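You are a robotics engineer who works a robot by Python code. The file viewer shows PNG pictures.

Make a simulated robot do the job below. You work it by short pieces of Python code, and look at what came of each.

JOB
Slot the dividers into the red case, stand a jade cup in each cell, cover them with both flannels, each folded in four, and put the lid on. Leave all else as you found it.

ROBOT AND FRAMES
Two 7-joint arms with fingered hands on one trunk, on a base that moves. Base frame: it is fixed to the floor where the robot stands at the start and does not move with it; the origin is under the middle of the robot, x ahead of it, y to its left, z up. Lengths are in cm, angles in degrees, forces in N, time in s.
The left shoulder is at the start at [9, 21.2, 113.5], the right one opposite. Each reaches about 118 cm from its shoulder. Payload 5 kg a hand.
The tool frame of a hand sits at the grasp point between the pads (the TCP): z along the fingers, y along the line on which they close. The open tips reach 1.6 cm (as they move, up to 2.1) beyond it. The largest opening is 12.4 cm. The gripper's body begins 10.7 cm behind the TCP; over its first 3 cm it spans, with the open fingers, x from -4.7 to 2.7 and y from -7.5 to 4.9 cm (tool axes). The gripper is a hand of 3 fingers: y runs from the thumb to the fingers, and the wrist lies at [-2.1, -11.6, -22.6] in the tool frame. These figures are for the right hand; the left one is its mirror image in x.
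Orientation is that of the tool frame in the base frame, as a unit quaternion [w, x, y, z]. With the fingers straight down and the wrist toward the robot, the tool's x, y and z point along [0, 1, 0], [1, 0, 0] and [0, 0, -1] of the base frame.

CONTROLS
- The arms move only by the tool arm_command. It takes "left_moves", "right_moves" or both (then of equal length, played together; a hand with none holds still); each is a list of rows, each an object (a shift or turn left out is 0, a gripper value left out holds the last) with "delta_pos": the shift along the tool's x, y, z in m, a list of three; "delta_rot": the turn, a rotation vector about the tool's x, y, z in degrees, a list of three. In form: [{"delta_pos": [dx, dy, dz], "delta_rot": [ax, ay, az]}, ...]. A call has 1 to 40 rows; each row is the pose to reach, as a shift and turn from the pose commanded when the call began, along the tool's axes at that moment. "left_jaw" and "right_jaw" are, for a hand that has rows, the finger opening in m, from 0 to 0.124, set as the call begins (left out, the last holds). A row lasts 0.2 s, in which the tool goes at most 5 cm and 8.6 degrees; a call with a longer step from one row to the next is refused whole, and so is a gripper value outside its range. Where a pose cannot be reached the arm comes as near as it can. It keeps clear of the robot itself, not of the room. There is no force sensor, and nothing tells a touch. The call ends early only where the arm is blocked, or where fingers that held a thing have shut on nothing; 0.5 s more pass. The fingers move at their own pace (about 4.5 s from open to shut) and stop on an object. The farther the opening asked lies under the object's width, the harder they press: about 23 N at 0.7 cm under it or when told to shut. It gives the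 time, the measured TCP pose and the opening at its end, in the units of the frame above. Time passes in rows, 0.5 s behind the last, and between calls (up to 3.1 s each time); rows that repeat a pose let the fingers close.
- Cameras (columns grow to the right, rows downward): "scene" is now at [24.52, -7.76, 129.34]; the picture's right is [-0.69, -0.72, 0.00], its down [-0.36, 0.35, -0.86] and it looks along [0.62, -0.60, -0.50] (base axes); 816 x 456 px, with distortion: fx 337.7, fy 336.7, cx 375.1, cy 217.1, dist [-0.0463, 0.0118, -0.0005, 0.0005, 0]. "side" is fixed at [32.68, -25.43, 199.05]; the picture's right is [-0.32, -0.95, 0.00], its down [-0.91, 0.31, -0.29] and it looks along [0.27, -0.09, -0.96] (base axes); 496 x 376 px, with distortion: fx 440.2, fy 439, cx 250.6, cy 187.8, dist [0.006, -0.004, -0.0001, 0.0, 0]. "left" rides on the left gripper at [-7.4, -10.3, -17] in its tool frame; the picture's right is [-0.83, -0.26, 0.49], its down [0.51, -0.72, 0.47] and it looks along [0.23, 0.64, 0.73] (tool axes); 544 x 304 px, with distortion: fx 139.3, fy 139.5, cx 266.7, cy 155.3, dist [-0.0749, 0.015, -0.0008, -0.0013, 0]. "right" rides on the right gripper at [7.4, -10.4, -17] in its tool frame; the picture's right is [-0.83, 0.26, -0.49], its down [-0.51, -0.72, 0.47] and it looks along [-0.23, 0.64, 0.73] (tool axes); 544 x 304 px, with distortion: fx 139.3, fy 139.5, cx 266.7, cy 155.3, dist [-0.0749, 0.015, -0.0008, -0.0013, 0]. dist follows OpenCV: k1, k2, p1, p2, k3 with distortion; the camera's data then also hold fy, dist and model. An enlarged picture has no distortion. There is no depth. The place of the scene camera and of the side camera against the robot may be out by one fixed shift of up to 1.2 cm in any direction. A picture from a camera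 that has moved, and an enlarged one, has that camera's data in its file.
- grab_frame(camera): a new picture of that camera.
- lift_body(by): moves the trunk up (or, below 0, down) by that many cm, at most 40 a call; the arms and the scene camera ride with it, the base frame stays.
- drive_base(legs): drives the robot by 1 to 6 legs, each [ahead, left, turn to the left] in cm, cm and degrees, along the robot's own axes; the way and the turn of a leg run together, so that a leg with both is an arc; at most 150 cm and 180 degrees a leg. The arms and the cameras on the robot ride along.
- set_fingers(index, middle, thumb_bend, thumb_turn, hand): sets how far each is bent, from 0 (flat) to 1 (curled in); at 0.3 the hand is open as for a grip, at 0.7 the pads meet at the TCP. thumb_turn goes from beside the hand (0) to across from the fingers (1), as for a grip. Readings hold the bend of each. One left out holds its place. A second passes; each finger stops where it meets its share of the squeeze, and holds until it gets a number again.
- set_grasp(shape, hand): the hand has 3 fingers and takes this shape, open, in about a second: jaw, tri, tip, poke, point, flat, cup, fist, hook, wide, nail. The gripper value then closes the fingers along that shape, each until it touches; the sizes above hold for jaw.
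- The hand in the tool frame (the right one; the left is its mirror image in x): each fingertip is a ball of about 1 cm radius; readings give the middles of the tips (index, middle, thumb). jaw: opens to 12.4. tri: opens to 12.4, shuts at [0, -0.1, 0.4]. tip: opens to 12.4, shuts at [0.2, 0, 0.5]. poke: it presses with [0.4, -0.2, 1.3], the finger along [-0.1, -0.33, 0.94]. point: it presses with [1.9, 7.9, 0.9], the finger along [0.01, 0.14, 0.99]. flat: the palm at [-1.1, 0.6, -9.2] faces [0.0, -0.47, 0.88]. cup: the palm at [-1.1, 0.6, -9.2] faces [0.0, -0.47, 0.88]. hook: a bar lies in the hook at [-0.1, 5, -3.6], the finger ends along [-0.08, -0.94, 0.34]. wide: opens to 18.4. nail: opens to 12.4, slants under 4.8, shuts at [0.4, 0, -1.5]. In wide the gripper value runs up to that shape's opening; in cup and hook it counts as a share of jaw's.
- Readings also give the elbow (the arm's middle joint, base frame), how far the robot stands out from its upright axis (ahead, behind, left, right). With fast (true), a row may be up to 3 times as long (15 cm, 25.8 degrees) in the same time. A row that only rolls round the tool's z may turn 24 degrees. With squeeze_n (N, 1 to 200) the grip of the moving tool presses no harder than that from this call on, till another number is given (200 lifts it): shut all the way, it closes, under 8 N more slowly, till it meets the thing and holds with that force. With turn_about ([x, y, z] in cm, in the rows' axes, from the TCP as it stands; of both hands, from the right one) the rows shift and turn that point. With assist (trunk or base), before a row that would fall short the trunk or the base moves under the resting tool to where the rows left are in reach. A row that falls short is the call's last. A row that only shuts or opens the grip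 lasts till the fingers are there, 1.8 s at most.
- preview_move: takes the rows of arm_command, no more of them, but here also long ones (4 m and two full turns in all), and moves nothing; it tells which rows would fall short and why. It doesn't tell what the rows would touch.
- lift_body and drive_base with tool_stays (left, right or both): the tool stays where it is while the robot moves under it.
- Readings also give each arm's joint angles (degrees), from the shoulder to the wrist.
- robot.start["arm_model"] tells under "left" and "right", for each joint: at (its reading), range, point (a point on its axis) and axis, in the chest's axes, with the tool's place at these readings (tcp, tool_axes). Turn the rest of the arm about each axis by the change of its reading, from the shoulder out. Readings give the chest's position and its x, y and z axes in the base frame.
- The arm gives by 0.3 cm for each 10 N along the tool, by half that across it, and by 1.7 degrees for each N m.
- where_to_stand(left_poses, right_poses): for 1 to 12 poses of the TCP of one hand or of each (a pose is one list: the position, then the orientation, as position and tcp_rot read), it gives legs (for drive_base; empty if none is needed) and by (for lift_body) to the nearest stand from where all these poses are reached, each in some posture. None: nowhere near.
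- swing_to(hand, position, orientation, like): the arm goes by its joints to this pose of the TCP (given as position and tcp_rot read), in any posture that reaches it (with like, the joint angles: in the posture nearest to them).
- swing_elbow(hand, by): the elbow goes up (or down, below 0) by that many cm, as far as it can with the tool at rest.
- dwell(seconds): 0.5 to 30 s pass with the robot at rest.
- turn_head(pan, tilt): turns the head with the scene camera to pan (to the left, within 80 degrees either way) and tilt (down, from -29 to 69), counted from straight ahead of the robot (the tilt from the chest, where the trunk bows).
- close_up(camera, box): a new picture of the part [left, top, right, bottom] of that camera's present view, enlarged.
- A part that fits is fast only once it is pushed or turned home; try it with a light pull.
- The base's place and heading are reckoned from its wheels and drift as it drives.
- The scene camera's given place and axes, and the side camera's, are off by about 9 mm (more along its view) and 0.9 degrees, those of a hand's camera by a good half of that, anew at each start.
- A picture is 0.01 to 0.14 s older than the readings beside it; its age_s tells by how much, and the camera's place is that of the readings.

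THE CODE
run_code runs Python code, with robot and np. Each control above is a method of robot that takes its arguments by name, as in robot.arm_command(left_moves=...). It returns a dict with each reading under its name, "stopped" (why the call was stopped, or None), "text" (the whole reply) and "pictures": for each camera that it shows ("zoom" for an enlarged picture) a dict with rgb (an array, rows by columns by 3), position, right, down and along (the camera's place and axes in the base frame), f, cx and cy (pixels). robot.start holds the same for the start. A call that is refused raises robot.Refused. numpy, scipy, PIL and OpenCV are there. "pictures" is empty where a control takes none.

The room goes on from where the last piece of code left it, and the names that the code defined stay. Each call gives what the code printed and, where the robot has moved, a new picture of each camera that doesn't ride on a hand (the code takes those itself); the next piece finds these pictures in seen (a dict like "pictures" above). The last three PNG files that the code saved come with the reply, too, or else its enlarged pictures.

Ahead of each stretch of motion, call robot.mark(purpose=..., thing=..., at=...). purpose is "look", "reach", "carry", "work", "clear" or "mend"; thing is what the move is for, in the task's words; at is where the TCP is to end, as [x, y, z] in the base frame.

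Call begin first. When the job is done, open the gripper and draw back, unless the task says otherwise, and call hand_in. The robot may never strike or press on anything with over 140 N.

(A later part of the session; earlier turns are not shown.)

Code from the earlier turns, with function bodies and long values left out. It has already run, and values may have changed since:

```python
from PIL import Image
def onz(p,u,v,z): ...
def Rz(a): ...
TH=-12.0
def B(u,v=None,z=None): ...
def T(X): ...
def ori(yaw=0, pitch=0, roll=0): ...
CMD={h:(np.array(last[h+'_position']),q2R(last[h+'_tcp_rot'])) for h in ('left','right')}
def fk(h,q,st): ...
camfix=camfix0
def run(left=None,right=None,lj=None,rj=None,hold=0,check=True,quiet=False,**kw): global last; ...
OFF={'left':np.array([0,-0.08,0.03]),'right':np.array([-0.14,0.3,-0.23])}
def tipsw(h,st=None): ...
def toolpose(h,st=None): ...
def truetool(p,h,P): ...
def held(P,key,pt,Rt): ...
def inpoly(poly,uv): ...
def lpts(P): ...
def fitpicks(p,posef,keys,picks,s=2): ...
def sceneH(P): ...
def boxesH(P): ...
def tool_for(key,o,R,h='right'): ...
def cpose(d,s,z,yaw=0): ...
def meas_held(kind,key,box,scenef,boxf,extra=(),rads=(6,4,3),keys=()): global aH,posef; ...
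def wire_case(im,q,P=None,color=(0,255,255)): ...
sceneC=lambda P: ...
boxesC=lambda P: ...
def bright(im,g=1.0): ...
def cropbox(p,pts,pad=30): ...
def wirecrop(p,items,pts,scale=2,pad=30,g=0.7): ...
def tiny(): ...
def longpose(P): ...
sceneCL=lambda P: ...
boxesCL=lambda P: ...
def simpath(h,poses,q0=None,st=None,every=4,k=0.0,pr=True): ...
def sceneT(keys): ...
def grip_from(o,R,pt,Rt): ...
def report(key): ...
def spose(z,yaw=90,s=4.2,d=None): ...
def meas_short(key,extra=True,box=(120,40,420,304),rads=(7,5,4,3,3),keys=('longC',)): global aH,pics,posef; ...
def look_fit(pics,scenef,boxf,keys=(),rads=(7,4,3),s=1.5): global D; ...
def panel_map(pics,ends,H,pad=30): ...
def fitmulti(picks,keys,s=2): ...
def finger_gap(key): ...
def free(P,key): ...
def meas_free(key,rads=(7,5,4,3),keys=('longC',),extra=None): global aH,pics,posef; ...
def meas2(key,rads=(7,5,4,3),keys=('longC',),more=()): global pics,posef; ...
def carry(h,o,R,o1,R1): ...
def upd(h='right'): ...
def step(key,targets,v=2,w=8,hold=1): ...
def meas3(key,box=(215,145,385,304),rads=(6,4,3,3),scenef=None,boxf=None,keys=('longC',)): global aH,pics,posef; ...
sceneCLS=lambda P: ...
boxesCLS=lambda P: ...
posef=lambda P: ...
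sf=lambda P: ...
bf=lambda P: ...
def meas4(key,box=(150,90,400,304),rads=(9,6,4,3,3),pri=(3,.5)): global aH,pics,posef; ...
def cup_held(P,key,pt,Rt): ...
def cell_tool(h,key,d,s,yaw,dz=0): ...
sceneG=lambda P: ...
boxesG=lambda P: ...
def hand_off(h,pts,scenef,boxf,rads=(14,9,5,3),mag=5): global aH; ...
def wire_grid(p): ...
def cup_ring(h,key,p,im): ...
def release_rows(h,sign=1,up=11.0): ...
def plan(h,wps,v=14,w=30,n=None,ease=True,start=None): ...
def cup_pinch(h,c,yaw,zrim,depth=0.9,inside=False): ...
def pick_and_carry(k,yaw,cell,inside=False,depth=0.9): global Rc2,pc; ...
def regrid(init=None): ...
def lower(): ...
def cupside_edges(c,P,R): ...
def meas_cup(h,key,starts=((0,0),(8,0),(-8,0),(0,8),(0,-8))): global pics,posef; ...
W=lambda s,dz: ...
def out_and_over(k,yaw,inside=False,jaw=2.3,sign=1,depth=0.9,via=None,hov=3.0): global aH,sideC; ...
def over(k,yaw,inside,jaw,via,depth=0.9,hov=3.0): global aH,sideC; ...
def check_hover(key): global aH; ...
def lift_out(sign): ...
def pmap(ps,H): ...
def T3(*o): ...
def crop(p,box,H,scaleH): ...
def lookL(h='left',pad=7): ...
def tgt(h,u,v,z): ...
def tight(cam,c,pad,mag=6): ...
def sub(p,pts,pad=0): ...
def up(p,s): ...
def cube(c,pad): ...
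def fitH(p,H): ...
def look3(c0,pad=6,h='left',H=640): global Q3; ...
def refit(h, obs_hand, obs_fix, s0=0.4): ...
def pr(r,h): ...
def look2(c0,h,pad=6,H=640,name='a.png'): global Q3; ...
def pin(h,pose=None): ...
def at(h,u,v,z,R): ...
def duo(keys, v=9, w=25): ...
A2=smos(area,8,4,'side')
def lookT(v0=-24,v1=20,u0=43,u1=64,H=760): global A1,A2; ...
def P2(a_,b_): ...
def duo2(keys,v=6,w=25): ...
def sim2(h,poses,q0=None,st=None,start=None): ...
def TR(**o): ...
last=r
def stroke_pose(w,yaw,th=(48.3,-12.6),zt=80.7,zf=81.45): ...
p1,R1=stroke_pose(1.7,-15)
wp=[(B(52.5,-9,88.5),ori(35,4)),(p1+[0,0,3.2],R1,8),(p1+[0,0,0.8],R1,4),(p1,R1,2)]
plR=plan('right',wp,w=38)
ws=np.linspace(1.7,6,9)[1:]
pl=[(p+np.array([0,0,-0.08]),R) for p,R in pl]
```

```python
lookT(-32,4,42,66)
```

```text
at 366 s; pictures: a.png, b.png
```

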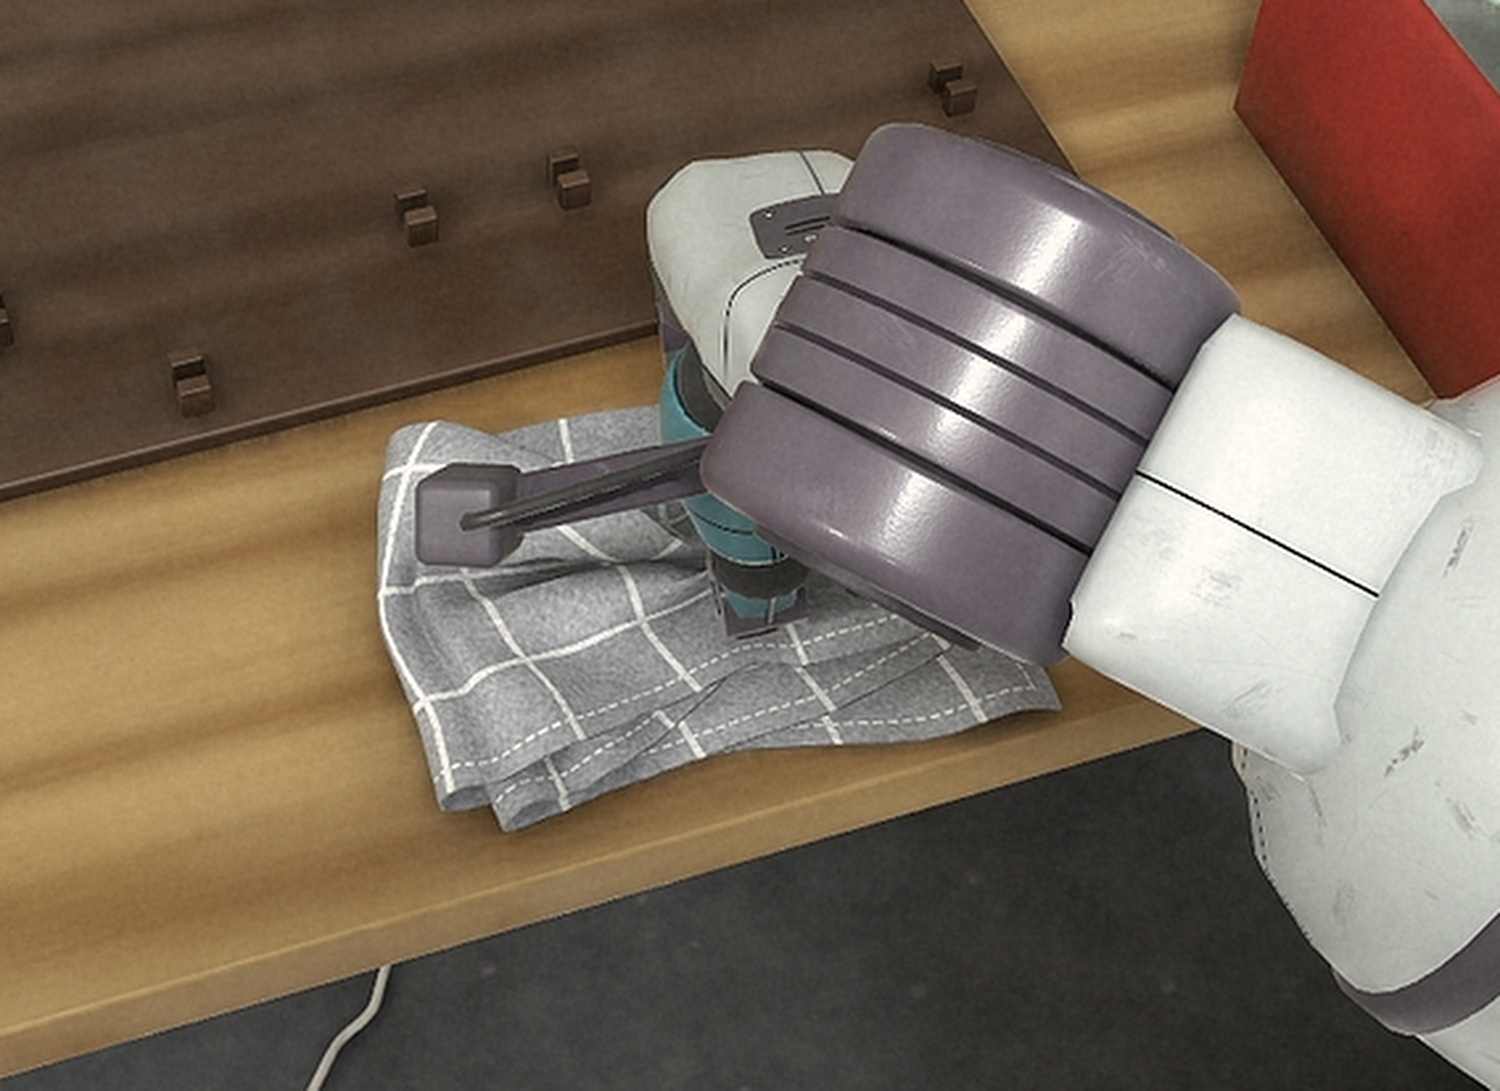

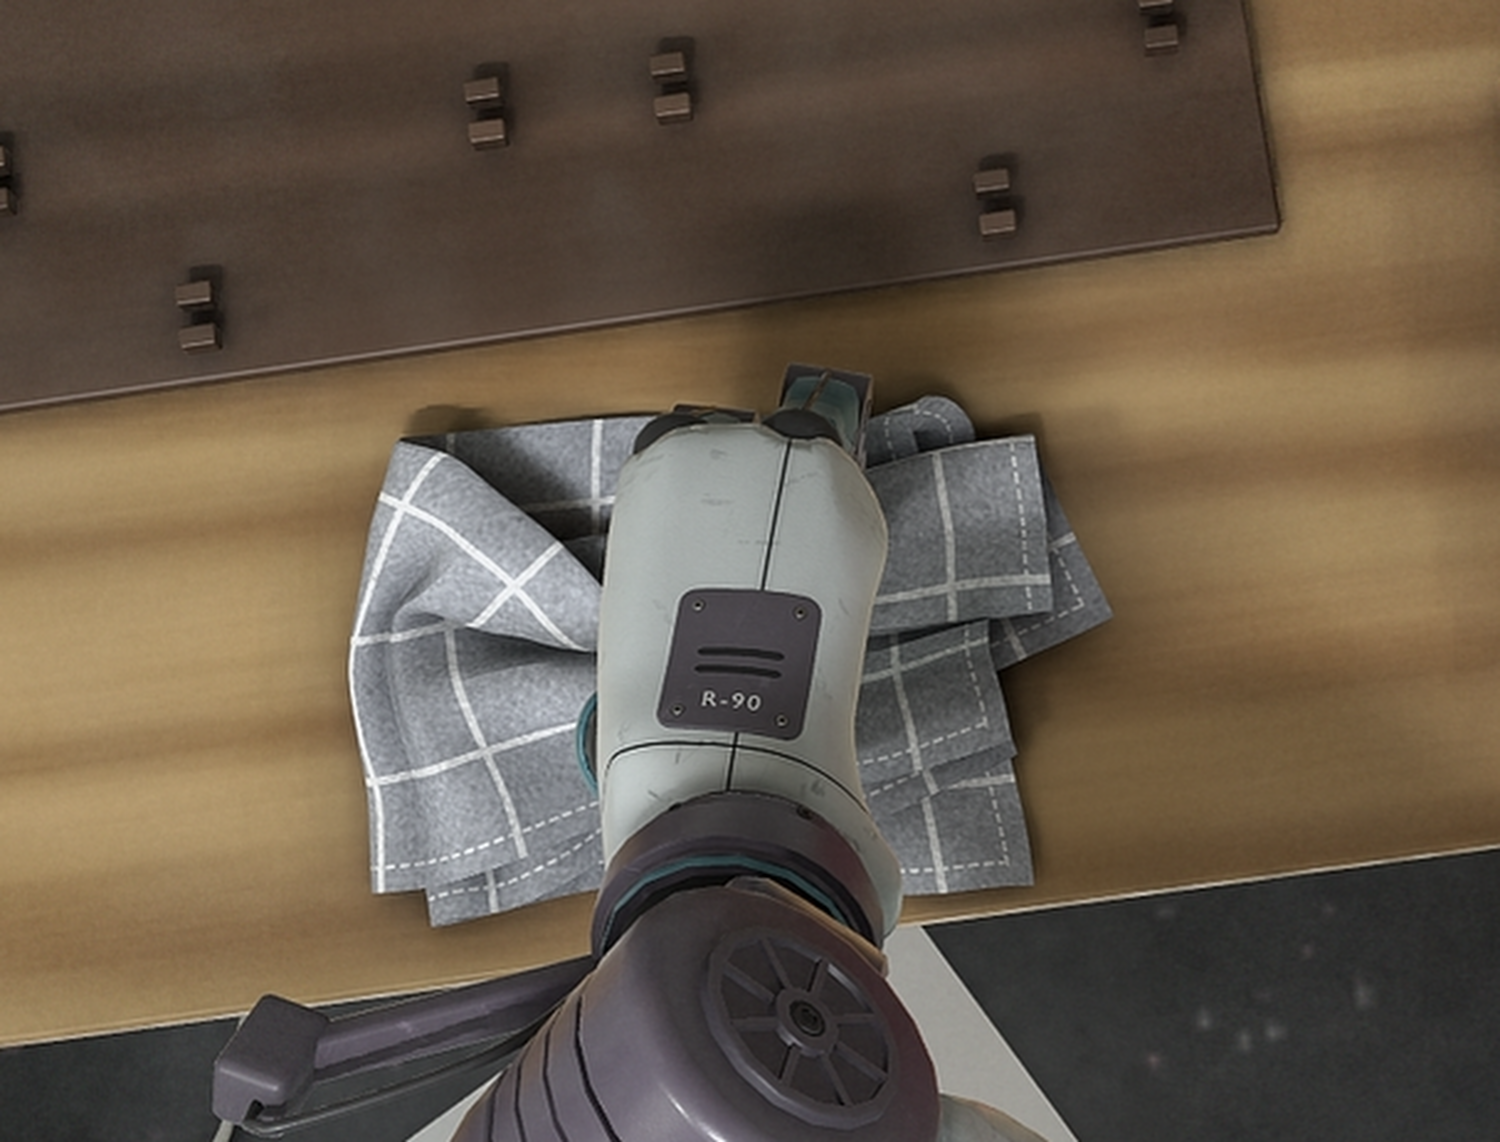

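```python
S=camfix(A2)
print('tray FR',T(onz(S,1280,228,81.28)),'front edge',T(onz(S,0,408,81.28)))
for nm,px,z in [('bot near R',(1032,885),80.6),('left near',(432,925),80.8),('left near top',(373,890),81.3),('wing near R',(1050,612),82),('wing far R',(1032,436),82),('point R',(1112,617),81.3),('far L',(402,438),81.5),('bot far',(597,420),81),('curl',(940,398),81.5),('top near R',(1005,718),81.3),('table edge',(1500,843),80.4)]:
    print(nm,T(onz(S,*px,z)).round(1))
print(P2((1060,708),(1032,885)),P2((508,830),(432,925)),P2((445,808),(373,890)))
```

```text
tray FR [ 61.47 -29.76  81.28] front edge [60.97  5.96 81.28]
bot near R [ 44.6 -20.6  80.6]
left near [45.6 -4.5 80.8]
left near top [46.7 -3.1 81.3]
wing near R [ 51.6 -22.   82. ]
wing far R [ 56.5 -22.1  82. ]
point R [ 51.4 -23.6  81.3]
far L [58.7 -5.  81.5]
bot far [ 58.6 -10.3  81. ]
curl [ 57.9 -19.7  81.5]
top near R [ 49.1 -20.4  81.3]
table edge [ 44.1 -33.3  80.4]
(array([ 44.63, -20.55,  80.56]), 0.01) (array([45.62, -4.53, 80.73]), 0.06) (array([46.72, -3.07, 80.85]), 0.07)
at 366 s; pictures: none, as the robot has not moved
```

```python
def vstand(u,v,hd,dz=0,st=None):
    st=dict(st or last); x,y,h0=st['robot x, y, heading']; c=np.array(st['chest position']); A=np.array(st['chest axes'])
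    Rr=Rz(TH+hd-h0); b=B(u,v,0)
    st['chest position']=list(b+Rr@(c-np.array([x,y,0]))+np.array([0,0,dz])); st['chest axes']=(Rr@A.T).T; st['robot x, y, heading']=[b[0],b[1],TH+hd]
    return st
print(T(np.array([-7.95,10.59,0])))
def seq(h,poses,st,q0=None,start=None):
    q=np.array(q0 if q0 is not None else last[h+'_joint angles'],float)
    if start is None:
        p,R,_=fk(h,q,st); start=(p,R)
    for ps in poses:
        q,start=sim2(h,[ps],q0=q,st=st,start=start)
    return q
for stand in [(-10,-5,-1.4),(-5,0,-15),(-8,-10,-10)]:
    st=vstand(*stand); print('STAND',stand)
    seq('left',[(B(57,-5,90),ori(-90)),(B(57,-5,82.5),ori(-90)),(B(60.5,-10,108),ori(-90)),(B(60.5,-63,108),ori(-90,40)),(B(60.5,-42,88),ori(-90,20))],st)
    seq('right',[(B(48.5,-4,90),ori(90)),(B(48.5,-4,82.5),ori(90)),(B(51.5,-10,108),ori(90)),(B(51.5,-63,108),ori(90,-40)),(B(51.5,-42,88),ori(90,-20))],st)
```

```text
[-9.98  8.71  0.  ]
STAND (-10, -5, -1.4)
left [57. -5. 90.] q [ 79  36 -65  98  86 -67 -38] minm 28 e 0.0 0 elb [ 31.  41. 109.] fa [ 42.  31. 109.] wr [ 59.   7. 113.]
left [57. -5. 82.] q [ 75  35 -67  93  84 -62 -42] minm 47 e 0.0 0 elb [ 30.  40. 106.] fa [ 41.  31. 104.] wr [ 59.   7. 105.]
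left [ 60. -10. 108.] q [ 93  29 -61  94  92 -77 -30] minm 38 e 0.0 0 elb [ 38.  36. 117.] fa [ 48.  26. 121.] wr [ 63.   2. 131.]
left [ 60. -63. 108.] q [ 85 -22 -53  45  95 -43 -57] minm 1 e 0.0 0 elb [ 35.  -5. 112.] fa [ 46. -16. 112.] wr [ 63. -40. 118.]
left [ 60. -42.  88.] q [ 77   0 -65  66  86 -49 -46] minm 2 e 0.0 0 elb [ 36.  12. 104.] fa [ 46.   2. 103.] wr [ 63. -23. 105.]
right [48. -4. 90.] q [ 69  34 -57 110  77 -73 -31] minm 20 e 0.0 0 elb [ 26. -51. 103.] fa [ 36. -41. 105.] wr [ 51. -16. 113.]
right [48. -4. 82.] q [ 65  34 -60 105  74 -68 -36] minm 35 e 0.0 0 elb [ 24. -51. 100.] fa [ 34. -40. 100.] wr [ 51. -16. 105.]
right [ 51. -10. 108.] q [ 82  37 -49 110  91 -84 -28] minm 31 e 0.0 0 elb [ 30. -54. 112.] fa [ 40. -44. 117.] wr [ 54. -22. 131.]
right [ 51. -63. 108.] q [  85   69  -52   97   79 -105  -69] minm 10 e 0.0 0 elb [ 12. -70. 123.] fa [ 27. -68. 126.] wr [ 54. -57. 133.]
right [ 51. -42.  88.] q [ 69  60 -54 102  85 -82 -57] minm 10 e 0.0 0 elb [ 15. -67. 113.] fa [ 29. -62. 112.] wr [ 54. -45. 113.]
STAND (-5, 0, -15)
left [57. -5. 90.] q [ 73  51 -63 112  81 -60 -24] minm 27 e 0.0 0 elb [ 40.  47. 110.] fa [ 48.  35. 110.] wr [ 59.   7. 113.]
left [57. -5. 82.] q [ 68  50 -65 108  78 -55 -28] minm 32 e 0.0 0 elb [ 39.  46. 108.] fa [ 48.  34. 106.] wr [ 59.   7. 105.]
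left [ 60. -10. 108.] q [ 88  44 -58 109  89 -74 -17] minm 33 e 0.0 0 elb [ 47.  41. 117.] fa [ 54.  29. 121.] wr [ 63.   2. 131.]
left [ 60. -63. 108.] q [ 84  -7 -56  62  84 -35 -37] minm 16 e 0.0 0 elb [ 45.  -0. 109.] fa [ 52. -13. 110.] wr [ 63. -40. 118.]
left [ 60. -42.  88.] q [ 75  14 -65  80  76 -43 -28] minm 17 e 0.0 0 elb [ 46.  17. 103.] fa [ 53.   5. 102.] wr [ 63. -23. 105.]
right [48. -4. 90.] q [ 71  27 -63 110  79 -76 -35] minm 18 e 0.0 0 elb [ 23. -49. 102.] fa [ 34. -39. 104.] wr [ 51. -16. 113.]
right [48. -4. 82.] q [ 67  27 -65 106  75 -71 -40] minm 34 e 0.0 0 elb [ 21. -48.  99.] fa [ 32. -39. 100.] wr [ 51. -16. 105.]
right [ 51. -10. 108.] q [ 84  29 -54 110  93 -86 -31] minm 29 e 0.0 0 elb [ 28. -52. 111.] fa [ 38. -43. 117.] wr [ 54. -22. 131.]
right [ 51. -63. 108.] q [  92   57  -58   93   77 -106  -74] minm 9 e 0.0 0 elb [ 12. -66. 122.] fa [ 26. -66. 125.] wr [ 54. -57. 133.]
right [ 51. -42.  88.] q [ 75  50 -59  99  83 -87 -63] minm 9 e 0.0 0 elb [ 13. -62. 111.] fa [ 27. -59. 111.] wr [ 54. -45. 113.]
STAND (-8, -10, -10)
left [57. -5. 90.] q [ 73  54 -61 107  90 -63 -38] minm 28 e 0.0 0 elb [ 32.  42. 112.] fa [ 43.  32. 111.] wr [ 59.   7. 113.]
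left [57. -5. 82.] q [ 69  52 -63 103  87 -58 -42] minm 37 e 0.0 0 elb [ 31.  41. 109.] fa [ 42.  31. 106.] wr [ 59.   7. 105.]
left [ 60. -10. 108.] q [ 88  47 -57 104  95 -76 -28] minm 38 e 0.0 0 elb [ 39.  37. 117.] fa [ 49.  27. 121.] wr [ 63.   2. 131.]
left [ 60. -63. 108.] q [ 82  -2 -56  69  89 -39 -40] minm 21 e 0.0 0 elb [ 42.  -2. 107.] fa [ 50. -14. 109.] wr [ 63. -40. 118.]
left [ 60. -42.  88.] q [ 75  18 -64  82  84 -47 -37] minm 21 e 0.0 0 elb [ 41.  15. 103.] fa [ 49.   3. 102.] wr [ 63. -23. 105.]
right [48. -4. 90.] q [ 72  21 -64 106  73 -75 -29] minm 19 e 0.0 0 elb [ 27. -52. 101.] fa [ 37. -41. 104.] wr [ 51. -16. 113.]
right [48. -4. 82.] q [ 68  21 -66 101  71 -70 -34] minm 39 e 0.0 0 elb [ 25. -51.  99.] fa [ 35. -41.  99.] wr [ 51. -16. 105.]
right [ 51. -10. 108.] q [ 84  23 -54 107  87 -85 -25] minm 30 e 0.0 0 elb [ 32. -54. 111.] fa [ 41. -45. 116.] wr [ 54. -22. 131.]
right [ 51. -63. 108.] q [  91   57  -58   99   78 -107  -63] minm 8 e 0.0 0 elb [ 14. -74. 121.] fa [ 28. -71. 124.] wr [ 54. -57. 133.]
right [ 51. -42.  88.] q [ 74  47 -59 102  80 -86 -53] minm 8 e 0.0 0 elb [ 16. -69. 110.] fa [ 30. -63. 110.] wr [ 54. -45. 113.]
at 366 s; pictures: none, as the robot has not moved
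```

```python
s1=robot.grab_frame(camera='scene')['pictures']['scene']; s2=robot.grab_frame(camera='side')['pictures']['side']
F1=robot.close_up(camera='scene',box=[130,280,560,456])['pictures']['zoom']; F2=robot.close_up(camera='side',box=[0,240,400,376])['pictures']['zoom']
F1=up(F1,1400/F1['rgb'].shape[1]);F2=up(F2,1400/F2['rgb'].shape[1])
Image.fromarray(F1['rgb']).save('a.png');Image.fromarray(F2['rgb']).save('b.png')
for stand in [(-10,-5,-1.4),(-8,-3,-10)]:
    st=vstand(*stand); print('STAND',stand)
    seq('left',[(B(57,-5,90),ori(-100)),(B(57,-5,82.5),ori(-100)),(B(60.5,-10,106),ori(-100)),(B(60.5,-60,104),ori(-100,10)),(B(60.5,-44,88),ori(-100,10))],st)
    seq('right',[(B(48.5,-4,90),ori(-55)),(B(48.5,-4,82.5),ori(-55)),(B(51.5,-10,106),ori(-55,10,10)),(B(51.5,-60,104),ori(-55,10,10)),(B(51.5,-44,88),ori(-55,10,10))],st)
print(T(ori(-55,0,10)[:,2]))
```

```text
STAND (-10, -5, -1.4)
left [57. -5. 90.] q [ 80  34 -65  94  92 -71 -49] minm 28 e 0.0 0 elb [ 32.  40. 109.] fa [ 44.  30. 109.] wr [ 61.   6. 113.]
left [57. -5. 82.] q [ 76  33 -67  90  90 -67 -54] minm 44 e 0.0 0 elb [ 31.  39. 106.] fa [ 42.  30. 104.] wr [ 61.   6. 105.]
left [ 60. -10. 106.] q [ 92  27 -62  90  97 -80 -42] minm 35 e 0.0 0 elb [ 38.  35. 116.] fa [ 49.  25. 119.] wr [ 65.   1. 129.]
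left [ 60. -60. 104.] q [102 -23 -71  27 102 -61 -55] minm 0 e 8.9 5 elb [ 38.  -7. 123.] fa [ 50. -15. 122.] wr [ 69. -38. 124.]
left [ 60. -44.  88.] q [ 90  -6 -81  53 103 -53 -55] minm 0 e 0.0 0 elb [ 40.   7. 113.] fa [ 50.  -4. 110.] wr [ 65. -29. 108.]
right [48. -4. 90.] q [  33  -18  -29  113  -54 -115   54] minm 0 e 0.0 0 elb [  7. -10.  86.] fa [19. -4. 93.] wr [ 40.   4. 113.]
right [48. -4. 82.] q [  29  -16  -28  109  -51 -108   60] minm 1 e 0.0 0 elb [  4. -11.  85.] fa [16. -5. 89.] wr [ 40.   4. 105.]
right [ 51. -10. 106.] q [  43  -18  -26  124  -59 -115   42] minm 0 e 0.0 0 elb [ 15. -10.  89.] fa [24. -6. 99.] wr [ 38.  -1. 125.]
right [ 51. -60. 104.] q [  45    9   28  124  -13 -101   18] minm 0 e 0.0 0 elb [ 17. -36.  88.] fa [ 25. -42.  98.] wr [ 38. -51. 123.]
right [ 51. -44.  88.] q [ 28  -6  15 125 -26 -84  31] minm 14 e 0.0 0 elb [  4. -22.  82.] fa [ 16. -26.  89.] wr [ 38. -35. 107.]
STAND (-8, -3, -10)
left [57. -5. 90.] q [ 76  45 -63 102  91 -67 -43] minm 28 e 0.0 0 elb [ 37.  43. 110.] fa [ 46.  32. 110.] wr [ 61.   6. 113.]
left [57. -5. 82.] q [ 72  43 -65  98  88 -63 -48] minm 42 e 0.0 0 elb [ 35.  42. 107.] fa [ 45.  32. 105.] wr [ 61.   6. 105.]
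left [ 60. -10. 106.] q [ 89  38 -60  99  96 -77 -36] minm 38 e 0.0 0 elb [ 43.  37. 116.] fa [ 52.  27. 119.] wr [ 65.   1. 129.]
left [ 60. -60. 104.] q [ 98 -19 -63  37  90 -62 -46] minm 4 e 0.0 0 elb [ 41.  -9. 121.] fa [ 50. -19. 121.] wr [ 65. -45. 124.]
left [ 60. -44.  88.] q [ 83   3 -67  64  86 -57 -45] minm 5 e 0.0 0 elb [ 43.   9. 107.] fa [ 52.  -2. 106.] wr [ 65. -29. 108.]
right [48. -4. 90.] q [  32  -19  -36  113  -52 -115   54] minm 0 e 0.0 0 elb [ 7. -9. 86.] fa [19. -4. 93.] wr [ 40.   4. 113.]
right [48. -4. 82.] q [  28  -16  -36  108  -49 -108   60] minm 1 e 0.0 0 elb [  4. -11.  85.] fa [16. -5. 89.] wr [ 40.   4. 105.]
right [ 51. -10. 106.] q [  42  -20  -33  123  -57 -115   43] minm 0 e 0.0 0 elb [ 15. -10.  89.] fa [24. -6. 99.] wr [ 38.  -1. 125.]
right [ 51. -60. 104.] q [  47    7   20  121  -11 -100   18] minm 0 e 0.0 0 elb [ 16. -36.  88.] fa [ 25. -42.  98.] wr [ 38. -51. 123.]
right [ 51. -44.  88.] q [ 29  -6   7 123 -25 -83  31] minm 16 e 0.0 0 elb [  4. -22.  83.] fa [ 16. -26.  89.] wr [ 38. -35. 107.]
[ 0.14  0.1  -0.98]
at 366 s; pictures: a.png, b.png
```

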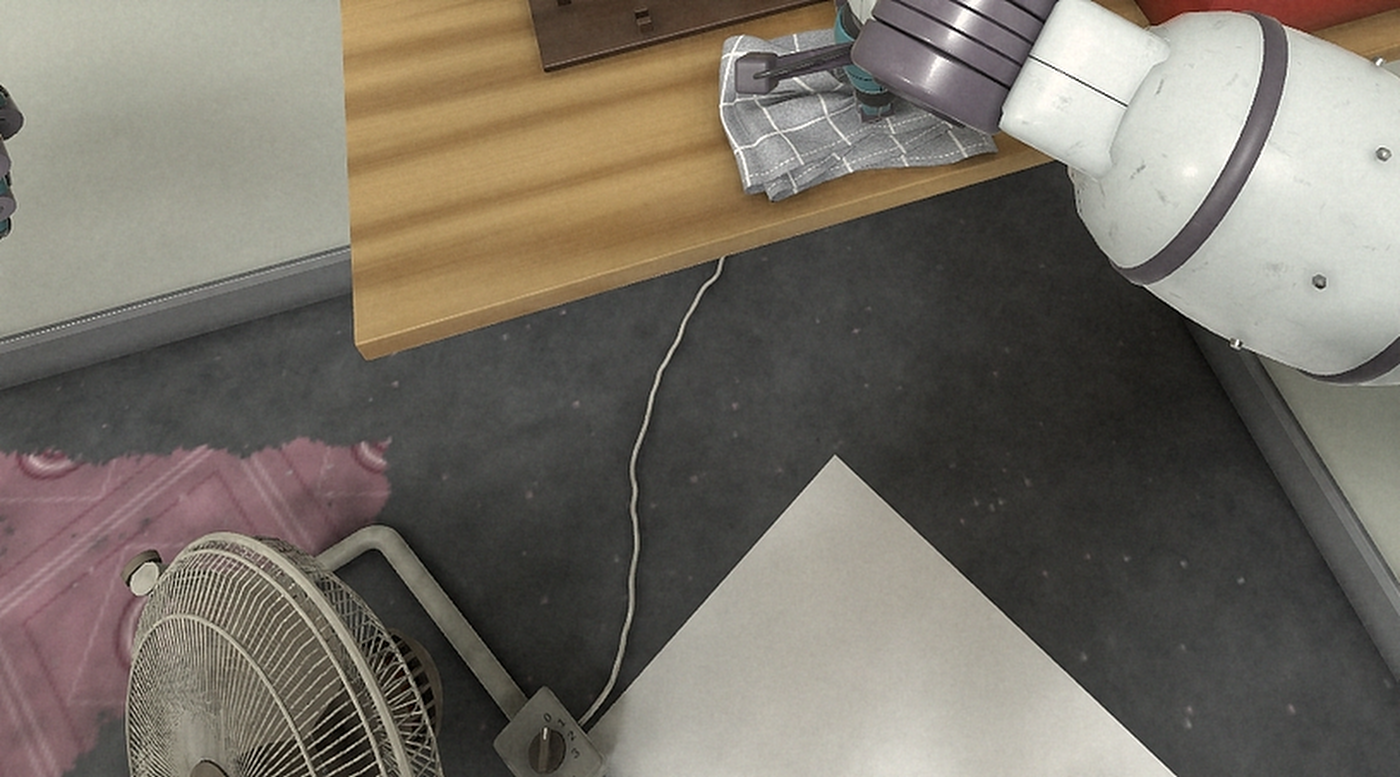

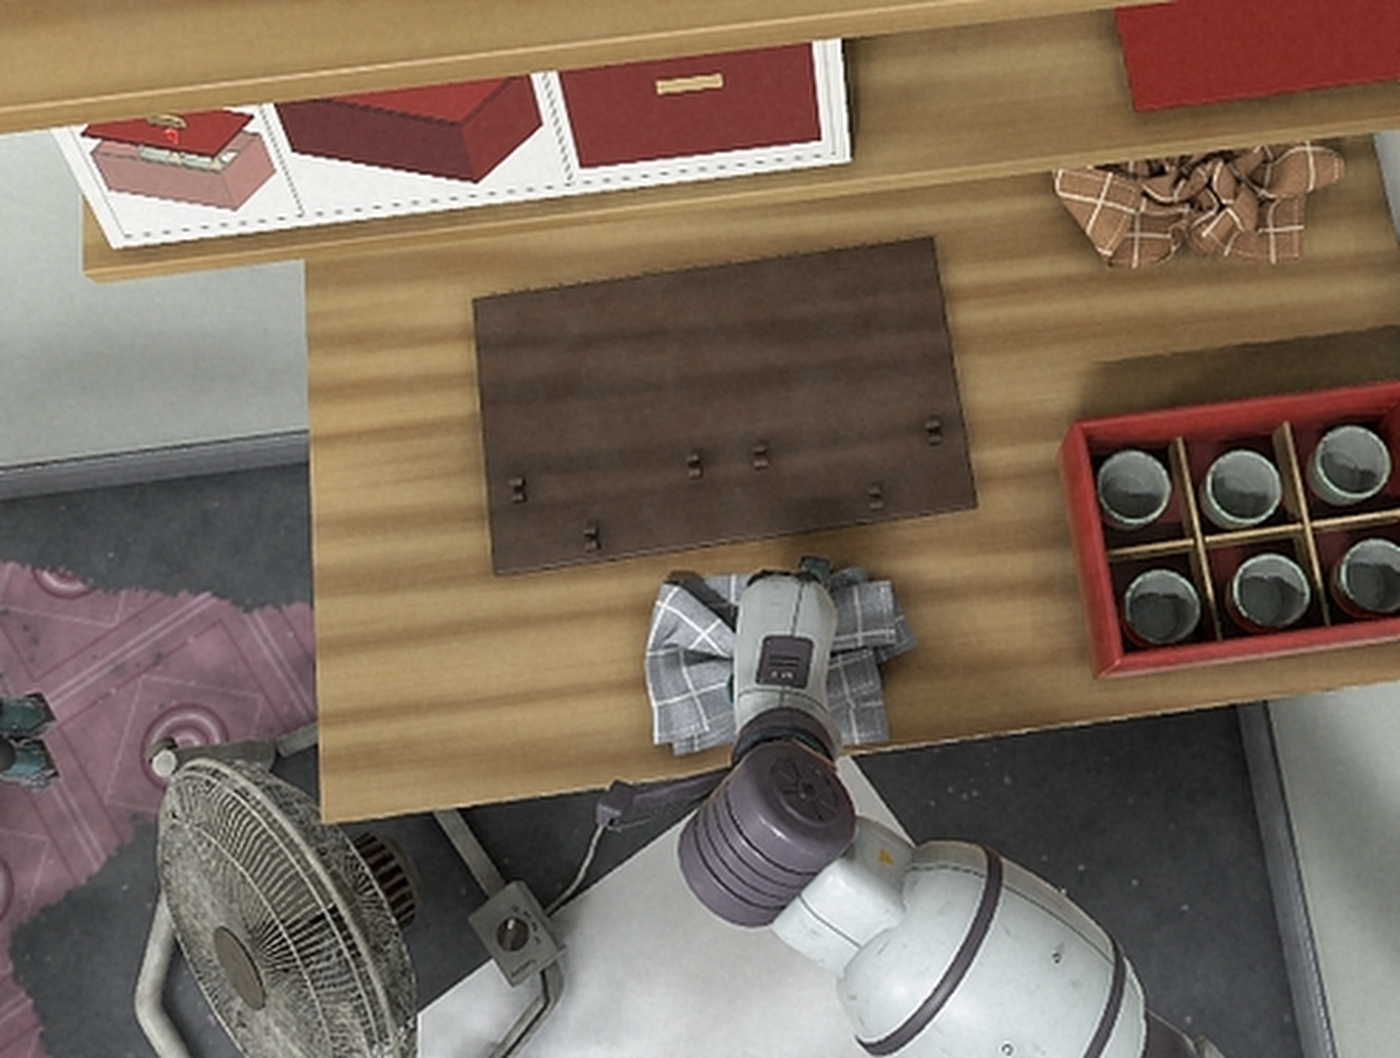

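```python
def hsph(h,w=0):
    S=np.array([[7.4,-10.4,-17,2.6],[3.8,-9.5,-17.5,1.6],[-0.5,1.5,-11,3.7],[-0.8,-3,-14,4],[-1.5,-7.5,-18,4.3],[-2.1,-11.6,-22.6,6.5],[0.9,w/2*.7+3.3,-5.5,1.7],[-1.7,w/2*.7+3.3,-5.5,1.7],[0.9,w/2+1,0.4,1.1],[-1.6,w/2+1,0.4,1.1],[0,-w/2-1,0.4,1.1],[0,-w/2*.7-3,-4.5,1.9],[0,-4.5,-9,2.4]],float)
    if h=='left': S[:,0]*=-1
    return S
def hgap(pl,pr_,wl=0,wr=0):
    a,b=hsph('left',wl),hsph('right',wr); A=pl[0]+a[:,:3]@pl[1].T; Bb=pr_[0]+b[:,:3]@pr_[1].T
    D=np.linalg.norm(A[:,None]-Bb[None],axis=2)-a[:,3][:,None]-b[:,3][None]; i=np.unravel_index(D.argmin(),D.shape); return round(D.min(),1),tuple(int(x) for x in i)
for yl in (-90,-100,-110):
    for yr,pt,rl in ((-45,0,0),(-60,0,0),(-45,15,0),(-60,15,0),(-60,15,15),(-60,0,15),(-45,20,10)):
        print(yl,yr,pt,rl,[hgap((B(47.5+d,-5,82),ori(yl)),(B(47.5,-5,82),ori(yr,pt,rl)),5,0) for d in (8,9,10)])
st=last
for yr in (-45,-60):
    seq('right',[(B(47.5,-5,88),ori(yr)),(B(47.5,-5,82.5),ori(yr,5)),(B(47.5,-5,82.5),ori(yr,15,10)),(B(50,-22,102),ori(yr,20,10))],st)
```

```text
-90 -45 0 0 [(np.float64(-1.7), (0, 0)), (np.float64(-0.9), (0, 0)), (np.float64(0.0), (0, 0))]
-90 -60 0 0 [(np.float64(-2.8), (0, 0)), (np.float64(-2.9), (0, 0)), (np.float64(-2.5), (0, 0))]
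-90 -45 15 0 [(np.float64(2.7), (2, 2)), (np.float64(3.6), (0, 3)), (np.float64(4.3), (0, 3))]
-90 -60 15 0 [(np.float64(1.1), (0, 4)), (np.float64(1.9), (0, 0)), (np.float64(2.3), (0, 0))]
-90 -60 15 15 [(np.float64(1.9), (0, 0)), (np.float64(2.7), (0, 0)), (np.float64(3.5), (0, 0))]
-90 -60 0 15 [(np.float64(-1.5), (0, 0)), (np.float64(-0.6), (0, 0)), (np.float64(0.4), (0, 0))]
-90 -45 20 10 [(np.float64(3.6), (2, 6)), (np.float64(4.5), (2, 6)), (np.float64(5.4), (2, 6))]
-100 -45 0 0 [(np.float64(-0.4), (0, 0)), (np.float64(0.5), (0, 0)), (np.float64(1.5), (0, 0))]
-100 -60 0 0 [(np.float64(-3.4), (0, 0)), (np.float64(-2.6), (0, 0)), (np.float64(-1.7), (0, 0))]
-100 -45 15 0 [(np.float64(2.4), (2, 2)), (np.float64(3.4), (2, 2)), (np.float64(4.2), (6, 6))]
-100 -60 15 0 [(np.float64(1.4), (0, 0)), (np.float64(2.0), (0, 0)), (np.float64(2.6), (0, 0))]
-100 -60 15 15 [(np.float64(3.0), (0, 0)), (np.float64(4.0), (0, 0)), (np.float64(4.9), (0, 0))]
-100 -60 0 15 [(np.float64(0.4), (0, 0)), (np.float64(1.4), (0, 0)), (np.float64(2.3), (0, 0))]
-100 -45 20 10 [(np.float64(3.4), (6, 6)), (np.float64(4.2), (6, 6)), (np.float64(5.1), (6, 6))]
-110 -45 0 0 [(np.float64(-0.1), (2, 2)), (np.float64(0.9), (2, 2)), (np.float64(1.8), (6, 6))]
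-110 -60 0 0 [(np.float64(-1.8), (0, 0)), (np.float64(-0.8), (0, 0)), (np.float64(0.2), (0, 0))]
-110 -45 15 0 [(np.float64(1.9), (6, 6)), (np.float64(2.6), (6, 6)), (np.float64(3.4), (6, 6))]
-110 -60 15 0 [(np.float64(1.7), (6, 6)), (np.float64(2.5), (6, 6)), (np.float64(3.3), (6, 6))]
-110 -60 15 15 [(np.float64(2.3), (6, 6)), (np.float64(3.2), (6, 6)), (np.float64(4.1), (6, 6))]
-110 -60 0 15 [(np.float64(1.1), (6, 6)), (np.float64(2.0), (6, 6)), (np.float64(3.0), (6, 6))]
-110 -45 20 10 [(np.float64(2.5), (6, 6)), (np.float64(3.3), (6, 6)), (np.float64(4.2), (6, 6))]
right [47. -5. 88.] q [  40   18  -35  125  -13 -115   69] minm 0 e 2.8 6 elb [ 12. -26.  87.] fa [ 22. -17.  93.] wr [ 38.   2. 111.]
right [47. -5. 82.] q [  34   17  -36  122  -22 -112   70] minm 0 e 0.0 0 elb [  8. -25.  85.] fa [ 18. -16.  89.] wr [ 36.   3. 104.]
right [47. -5. 82.] q [  29   21  -40  125  -31 -101   78] minm 4 e 0.0 0 elb [  3. -28.  85.] fa [ 14. -18.  88.] wr [ 31.   3. 101.]
right [ 50. -22. 102.] q [  37   34  -19  139  -11 -108   64] minm 5 e 0.0 0 elb [  8. -39.  92.] fa [ 18. -31.  99.] wr [ 33. -13. 119.]
right [47. -5. 88.] q [  31   -7  -19  122  -45 -115   52] minm 0 e 0.1 0 elb [ 6. -6. 83.] fa [19. -2. 90.] wr [ 40.   4. 111.]
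right [47. -5. 82.] q [  26   -5  -22  118  -47 -108   59] minm 2 e 0.0 0 elb [ 2. -7. 82.] fa [15. -2. 87.] wr [ 39.   6. 104.]
right [47. -5. 82.] q [ 21  -1 -26 121 -52 -97  69] minm 9 e 0.0 0 elb [ -3. -10.  82.] fa [10. -4. 86.] wr [ 34.   7. 101.]
right [ 50. -22. 102.] q [  35    7  -10  135  -40 -107   45] minm 8 e 0.0 0 elb [  9. -18.  84.] fa [ 20. -15.  94.] wr [ 36.  -9. 119.]
at 366 s; pictures: none, as the robot has not moved
```

```python
for stand,dz in [((-10,8.7,-1.4),7),((-18,8.7,-1.4),0),((-18,8.7,-1.4),7),((-16,0,-1.4),7),((-16,-8,10),7)]:
    st=vstand(*stand,dz=dz); print('STAND',stand,dz)
    for yr in (-55,):
        seq('right',[(B(47.5,-5,86),ori(yr,8)),(B(47.5,-5,82.5),ori(yr,6)),(B(47.5,-5,82.5),ori(yr,15,10)),(B(50,-22,102),ori(yr,20,10))],st)
    seq('left',[(B(57,-5,90),ori(-100)),(B(57,-5,82.5),ori(-100)),(B(59,-22,102),ori(-100,10))],st)
for stand,dz in [((-10,-15,-1.4),7),((-10,-20,-1.4),7),((-10,-12,-10),7)]:
    st=vstand(*stand,dz=dz); print('STAND',stand,dz)
    seq('right',[(B(52,-45,109),ori(-55,20,10)),(B(52,-60,109),ori(-55,20,10)),(B(52,-60,104),ori(-55,20,10)),(B(52,-44,89),ori(-55,15,10))],st)
    seq('left',[(B(61,-45,109),ori(-100,10)),(B(61,-60,109),ori(-100,10)),(B(61,-60,104),ori(-100,10)),(B(61,-44,89),ori(-100,10))],st)
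```

```text
ight [47. -5. 86.] q [  36   18  -42  116  -25 -115   82] minm 0 e 0.4 1 elb [  9. -25.  92.] fa [ 19. -15.  95.] wr [ 37.   6. 107.]
right [47. -5. 82.] q [  34   17  -41  113  -24 -112   84] minm 1 e 0.0 0 elb [  7. -25.  92.] fa [ 18. -15.  93.] wr [ 38.   5. 104.]
right [47. -5. 82.] q [  31   21  -45  116  -33 -104   92] minm 4 e 0.0 0 elb [  4. -27.  92.] fa [ 14. -17.  92.] wr [ 33.   5. 101.]
right [ 50. -22. 102.] q [  36   36  -28  133  -18 -110   78] minm 5 e 0.0 0 elb [  7. -39.  99.] fa [ 18. -31. 104.] wr [ 35. -10. 119.]
left [57. -5. 90.] q [ 79  20 -70  84  84 -66 -46] minm 27 e 0.0 0 elb [ 36.  42. 112.] fa [ 46.  32. 111.] wr [ 61.   6. 113.]
left [57. -5. 82.] q [ 75  18 -72  78  83 -62 -52] minm 41 e 0.0 0 elb [ 34.  41. 109.] fa [ 44.  31. 107.] wr [ 61.   6. 105.]
left [ 59. -22. 102.] q [ 85   4 -66  72  88 -65 -44] minm 27 e 0.0 0 elb [ 39.  29. 116.] fa [ 49.  18. 117.] wr [ 64.  -7. 122.]
STAND (-18, 8.7, -1.4) 0
right [47. -5. 86.] q [  44   12  -36  111  -26 -115   72] minm 0 e 0.9 2 elb [  8. -20.  87.] fa [ 19. -12.  91.] wr [ 37.   6. 107.]
right [47. -5. 82.] q [  42   11  -34  109  -25 -113   74] minm 0 e 0.0 0 elb [  6. -20.  86.] fa [ 18. -12.  90.] wr [ 38.   5. 104.]
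right [47. -5. 82.] q [  38   15  -38  113  -32 -104   82] minm 3 e 0.0 0 elb [  2. -23.  85.] fa [ 13. -14.  88.] wr [ 33.   5. 101.]
right [ 50. -22. 102.] q [  47   27  -23  125  -19 -111   65] minm 4 e 0.0 0 elb [  8. -33.  92.] fa [ 18. -26.  99.] wr [ 35. -10. 119.]
left [57. -5. 90.] q [ 86  15 -67  72  90 -71 -52] minm 28 e 0.0 0 elb [ 31.  38. 110.] fa [ 42.  29. 110.] wr [ 61.   6. 113.]
left [57. -5. 82.] q [ 82  14 -68  67  89 -68 -57] minm 37 e 0.0 0 elb [ 30.  37. 107.] fa [ 41.  29. 105.] wr [ 61.   6. 105.]
left [ 59. -22. 102.] q [ 93  -1 -62  56  94 -70 -52] minm 22 e 0.0 0 elb [ 34.  25. 116.] fa [ 45.  16. 117.] wr [ 64.  -7. 122.]
STAND (-18, 8.7, -1.4) 7
right [47. -5. 86.] q [  44   17  -43  106  -19 -112   84] minm 3 e 0.0 0 elb [  7. -24.  95.] fa [ 18. -15.  96.] wr [ 37.   6. 107.]
right [47. -5. 82.] q [  43   17  -42  103  -18 -109   85] minm 4 e 0.0 0 elb [  6. -24.  94.] fa [ 17. -15.  95.] wr [ 38.   5. 104.]
right [47. -5. 82.] q [  39   20  -46  107  -27 -101   94] minm 7 e 0.0 0 elb [  3. -26.  93.] fa [ 14. -17.  94.] wr [ 33.   5. 101.]
right [ 50. -22. 102.] q [  45   35  -32  122  -14 -107   79] minm 8 e 0.0 0 elb [  5. -39. 101.] fa [ 17. -30. 105.] wr [ 35. -10. 119.]
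left [57. -5. 90.] q [ 82  14 -68  67  89 -68 -57] minm 28 e 0.0 0 elb [ 30.  37. 114.] fa [ 41.  29. 112.] wr [ 61.   6. 113.]
left [57. -5. 82.] q [ 78  12 -69  61  88 -65 -63] minm 35 e 0.0 0 elb [ 29.  35. 111.] fa [ 40.  28. 108.] wr [ 61.   6. 105.]
left [ 59. -22. 102.] q [ 89  -2 -63  53  94 -67 -57] minm 21 e 0.0 0 elb [ 33.  24. 120.] fa [ 44.  15. 119.] wr [ 64.  -7. 122.]
STAND (-16, 0, -1.4) 7
right [47. -5. 86.] q [  44    8  -46  103  -27 -115   84] minm 0 e 0.3 1 elb [  9. -26.  93.] fa [ 19. -15.  95.] wr [ 37.   6. 107.]
right [47. -5. 82.] q [  42    8  -45  101  -25 -112   85] minm 1 e 0.0 0 elb [  8. -25.  93.] fa [ 19. -16.  94.] wr [ 38.   5. 104.]
right [47. -5. 82.] q [  39   11  -50  104  -34 -105   93] minm 4 e 0.0 0 elb [  5. -28.  92.] fa [ 15. -17.  92.] wr [ 33.   5. 101.]
right [ 50. -22. 102.] q [  46   25  -37  123  -24 -113   77] minm 2 e 0.0 0 elb [  9. -40.  97.] fa [ 19. -31. 103.] wr [ 35. -10. 119.]
left [57. -5. 90.] q [ 80  24 -67  77  90 -69 -58] minm 28 e 0.0 0 elb [ 29.  37. 114.] fa [ 41.  28. 112.] wr [ 61.   6. 113.]
left [57. -5. 82.] q [ 76  22 -68  71  90 -65 -63] minm 45 e 0.0 0 elb [ 28.  35. 111.] fa [ 40.  27. 108.] wr [ 61.   6. 105.]
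left [ 59. -22. 102.] q [ 86  10 -63  68  94 -68 -53] minm 33 e 0.0 0 elb [ 34.  25. 117.] fa [ 45.  16. 118.] wr [ 64.  -7. 122.]
STAND (-16, -8, 10) 7
right [47. -5. 86.] q [  37    1  -33  103  -40 -115   79] minm 0 e 0.2 1 elb [  8. -24.  91.] fa [ 19. -14.  94.] wr [ 37.   6. 107.]
right [47. -5. 82.] q [  36    1  -32  101  -38 -112   81] minm 1 e 0.0 0 elb [  7. -24.  91.] fa [ 18. -14.  93.] wr [ 38.   5. 104.]
right [47. -5. 82.] q [  32    4  -37  103  -45 -105   90] minm 4 e 0.0 0 elb [  5. -27.  90.] fa [ 15. -16.  91.] wr [ 33.   5. 101.]
right [ 50. -22. 102.] q [  38   17  -26  126  -38 -115   69] minm 0 e 0.0 0 elb [ 11. -38.  93.] fa [ 20. -29. 100.] wr [ 35. -10. 119.]
left [57. -5. 90.] q [ 82  16 -69  70  93 -74 -66] minm 28 e 0.0 0 elb [ 25.  31. 114.] fa [ 38.  25. 112.] wr [ 61.   6. 113.]
left [57. -5. 82.] q [ 78  14 -70  63  92 -70 -73] minm 37 e 0.0 0 elb [ 24.  29. 111.] fa [ 37.  23. 108.] wr [ 61.   6. 105.]
left [ 59. -22. 102.] q [ 87   2 -65  63  97 -73 -61] minm 25 e 0.0 0 elb [ 29.  20. 118.] fa [ 42.  13. 118.] wr [ 64.  -7. 122.]
STAND (-10, -15, -1.4) 7
right [ 52. -45. 109.] q [  45   34  -28  134  -15 -115   72] minm 0 e 0.9 2 elb [ 14. -62. 101.] fa [ 23. -53. 107.] wr [ 37. -33. 126.]
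right [ 52. -60. 109.] q [  33   45   -8  131   -2 -102   70] minm 0 e 0.0 0 elb [  5. -70. 104.] fa [ 17. -64. 110.] wr [ 37. -48. 126.]
right [ 52. -60. 104.] q [ 29  44  -9 129  -5 -97  73] minm 13 e 0.0 0 elb [  2. -69. 102.] fa [ 15. -64. 107.] wr [ 37. -48. 121.]
right [ 52. -44.  89.] q [ 29  29 -27 121 -21 -97  82] minm 15 e 0.0 0 elb [  3. -58.  95.] fa [ 15. -51.  97.] wr [ 37. -34. 107.]
left [ 61. -45. 109.] q [ 90   4 -64  71  92 -68 -43] minm 27 e 0.0 0 elb [ 41.   6. 120.] fa [ 51.  -5. 122.] wr [ 66. -30. 129.]
left [ 61. -60. 109.] q [ 95 -14 -65  48  91 -65 -48] minm 9 e 0.0 0 elb [ 40. -10. 124.] fa [ 50. -20. 125.] wr [ 66. -45. 129.]
left [ 61. -60. 104.] q [ 92 -15 -66  46  91 -63 -51] minm 8 e 0.0 0 elb [ 39. -10. 122.] fa [ 49. -20. 121.] wr [ 66. -45. 124.]
left [ 61. -44.  89.] q [ 79   3 -68  61  90 -60 -58] minm 9 e 0.0 0 elb [ 37.   4. 112.] fa [ 48.  -5. 109.] wr [ 66. -29. 109.]
STAND (-10, -20, -1.4) 7
right [ 52. -45. 109.] q [  43   21  -26  133  -29 -115   62] minm 0 e 0.8 2 elb [ 14. -57.  96.] fa [ 23. -50. 104.] wr [ 37. -33. 126.]
right [ 52. -60. 109.] q [  35   29   -6  133  -15 -105   58] minm 0 e 0.0 0 elb [  7. -65.  96.] fa [ 19. -60. 105.] wr [ 37. -48. 126.]
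right [ 52. -60. 104.] q [ 30  29  -7 131 -17 -99  61] minm 12 e 0.0 0 elb [  4. -64.  95.] fa [ 16. -60. 102.] wr [ 37. -48. 121.]
right [ 52. -44.  89.] q [ 26  17 -24 120 -32 -95  73] minm 13 e 0.0 0 elb [  1. -54.  91.] fa [ 14. -47.  94.] wr [ 37. -34. 107.]
left [ 61. -45. 109.] q [ 89  10 -64  76  93 -69 -43] minm 27 e 0.0 0 elb [ 41.   5. 120.] fa [ 51.  -5. 122.] wr [ 66. -30. 129.]
left [ 61. -60. 109.] q [ 93  -7 -66  57  91 -65 -45] minm 16 e 0.0 0 elb [ 41.  -9. 123.] fa [ 51. -20. 124.] wr [ 66. -45. 129.]
left [ 61. -60. 104.] q [ 90  -8 -67  56  91 -63 -48] minm 15 e 0.0 0 elb [ 40. -10. 120.] fa [ 50. -20. 120.] wr [ 66. -45. 124.]
left [ 61. -44.  89.] q [ 78   8 -67  67  91 -61 -58] minm 16 e 0.0 0 elb [ 37.   4. 111.] fa [ 48.  -5. 109.] wr [ 66. -29. 109.]
STAND (-10, -12, -10) 7
right [ 52. -45. 109.] q [  52   31  -35  129  -12 -113   72] minm 2 e 0.0 0 elb [ 11. -60. 102.] fa [ 21. -52. 108.] wr [ 37. -33. 126.]
right [ 52. -60. 109.] q [ 44  44 -21 126   1 -98  71] minm 3 e 0.0 0 elb [  3. -68. 105.] fa [ 15. -63. 111.] wr [ 37. -48. 126.]
right [ 52. -60. 104.] q [ 40  44 -22 124  -3 -94  74] minm 18 e 0.0 0 elb [  0. -68. 104.] fa [ 14. -63. 108.] wr [ 37. -48. 121.]
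right [ 52. -44.  89.] q [ 37  30 -36 117 -18 -94  82] minm 20 e 0.0 0 elb [  2. -57.  96.] fa [ 14. -51.  98.] wr [ 37. -34. 107.]
left [ 61. -45. 109.] q [ 90  12 -63  75  90 -66 -38] minm 27 e 0.0 0 elb [ 44.   7. 120.] fa [ 53.  -4. 122.] wr [ 66. -30. 129.]
left [ 61. -60. 109.] q [ 94  -6 -64  53  89 -63 -43] minm 17 e 0.0 0 elb [ 42.  -8. 124.] fa [ 52. -19. 124.] wr [ 66. -45. 129.]
left [ 61. -60. 104.] q [ 91  -7 -65  51  89 -61 -46] minm 16 e 0.0 0 elb [ 42.  -8. 121.] fa [ 51. -19. 121.] wr [ 66. -45. 124.]
left [ 61. -44.  89.] q [ 78  11 -66  66  89 -57 -53] minm 17 e 0.0 0 elb [ 40.   7. 111.] fa [ 50.  -4. 109.] wr [ 66. -29. 109.]
at 366 s; pictures: none, as the robot has not moved
```

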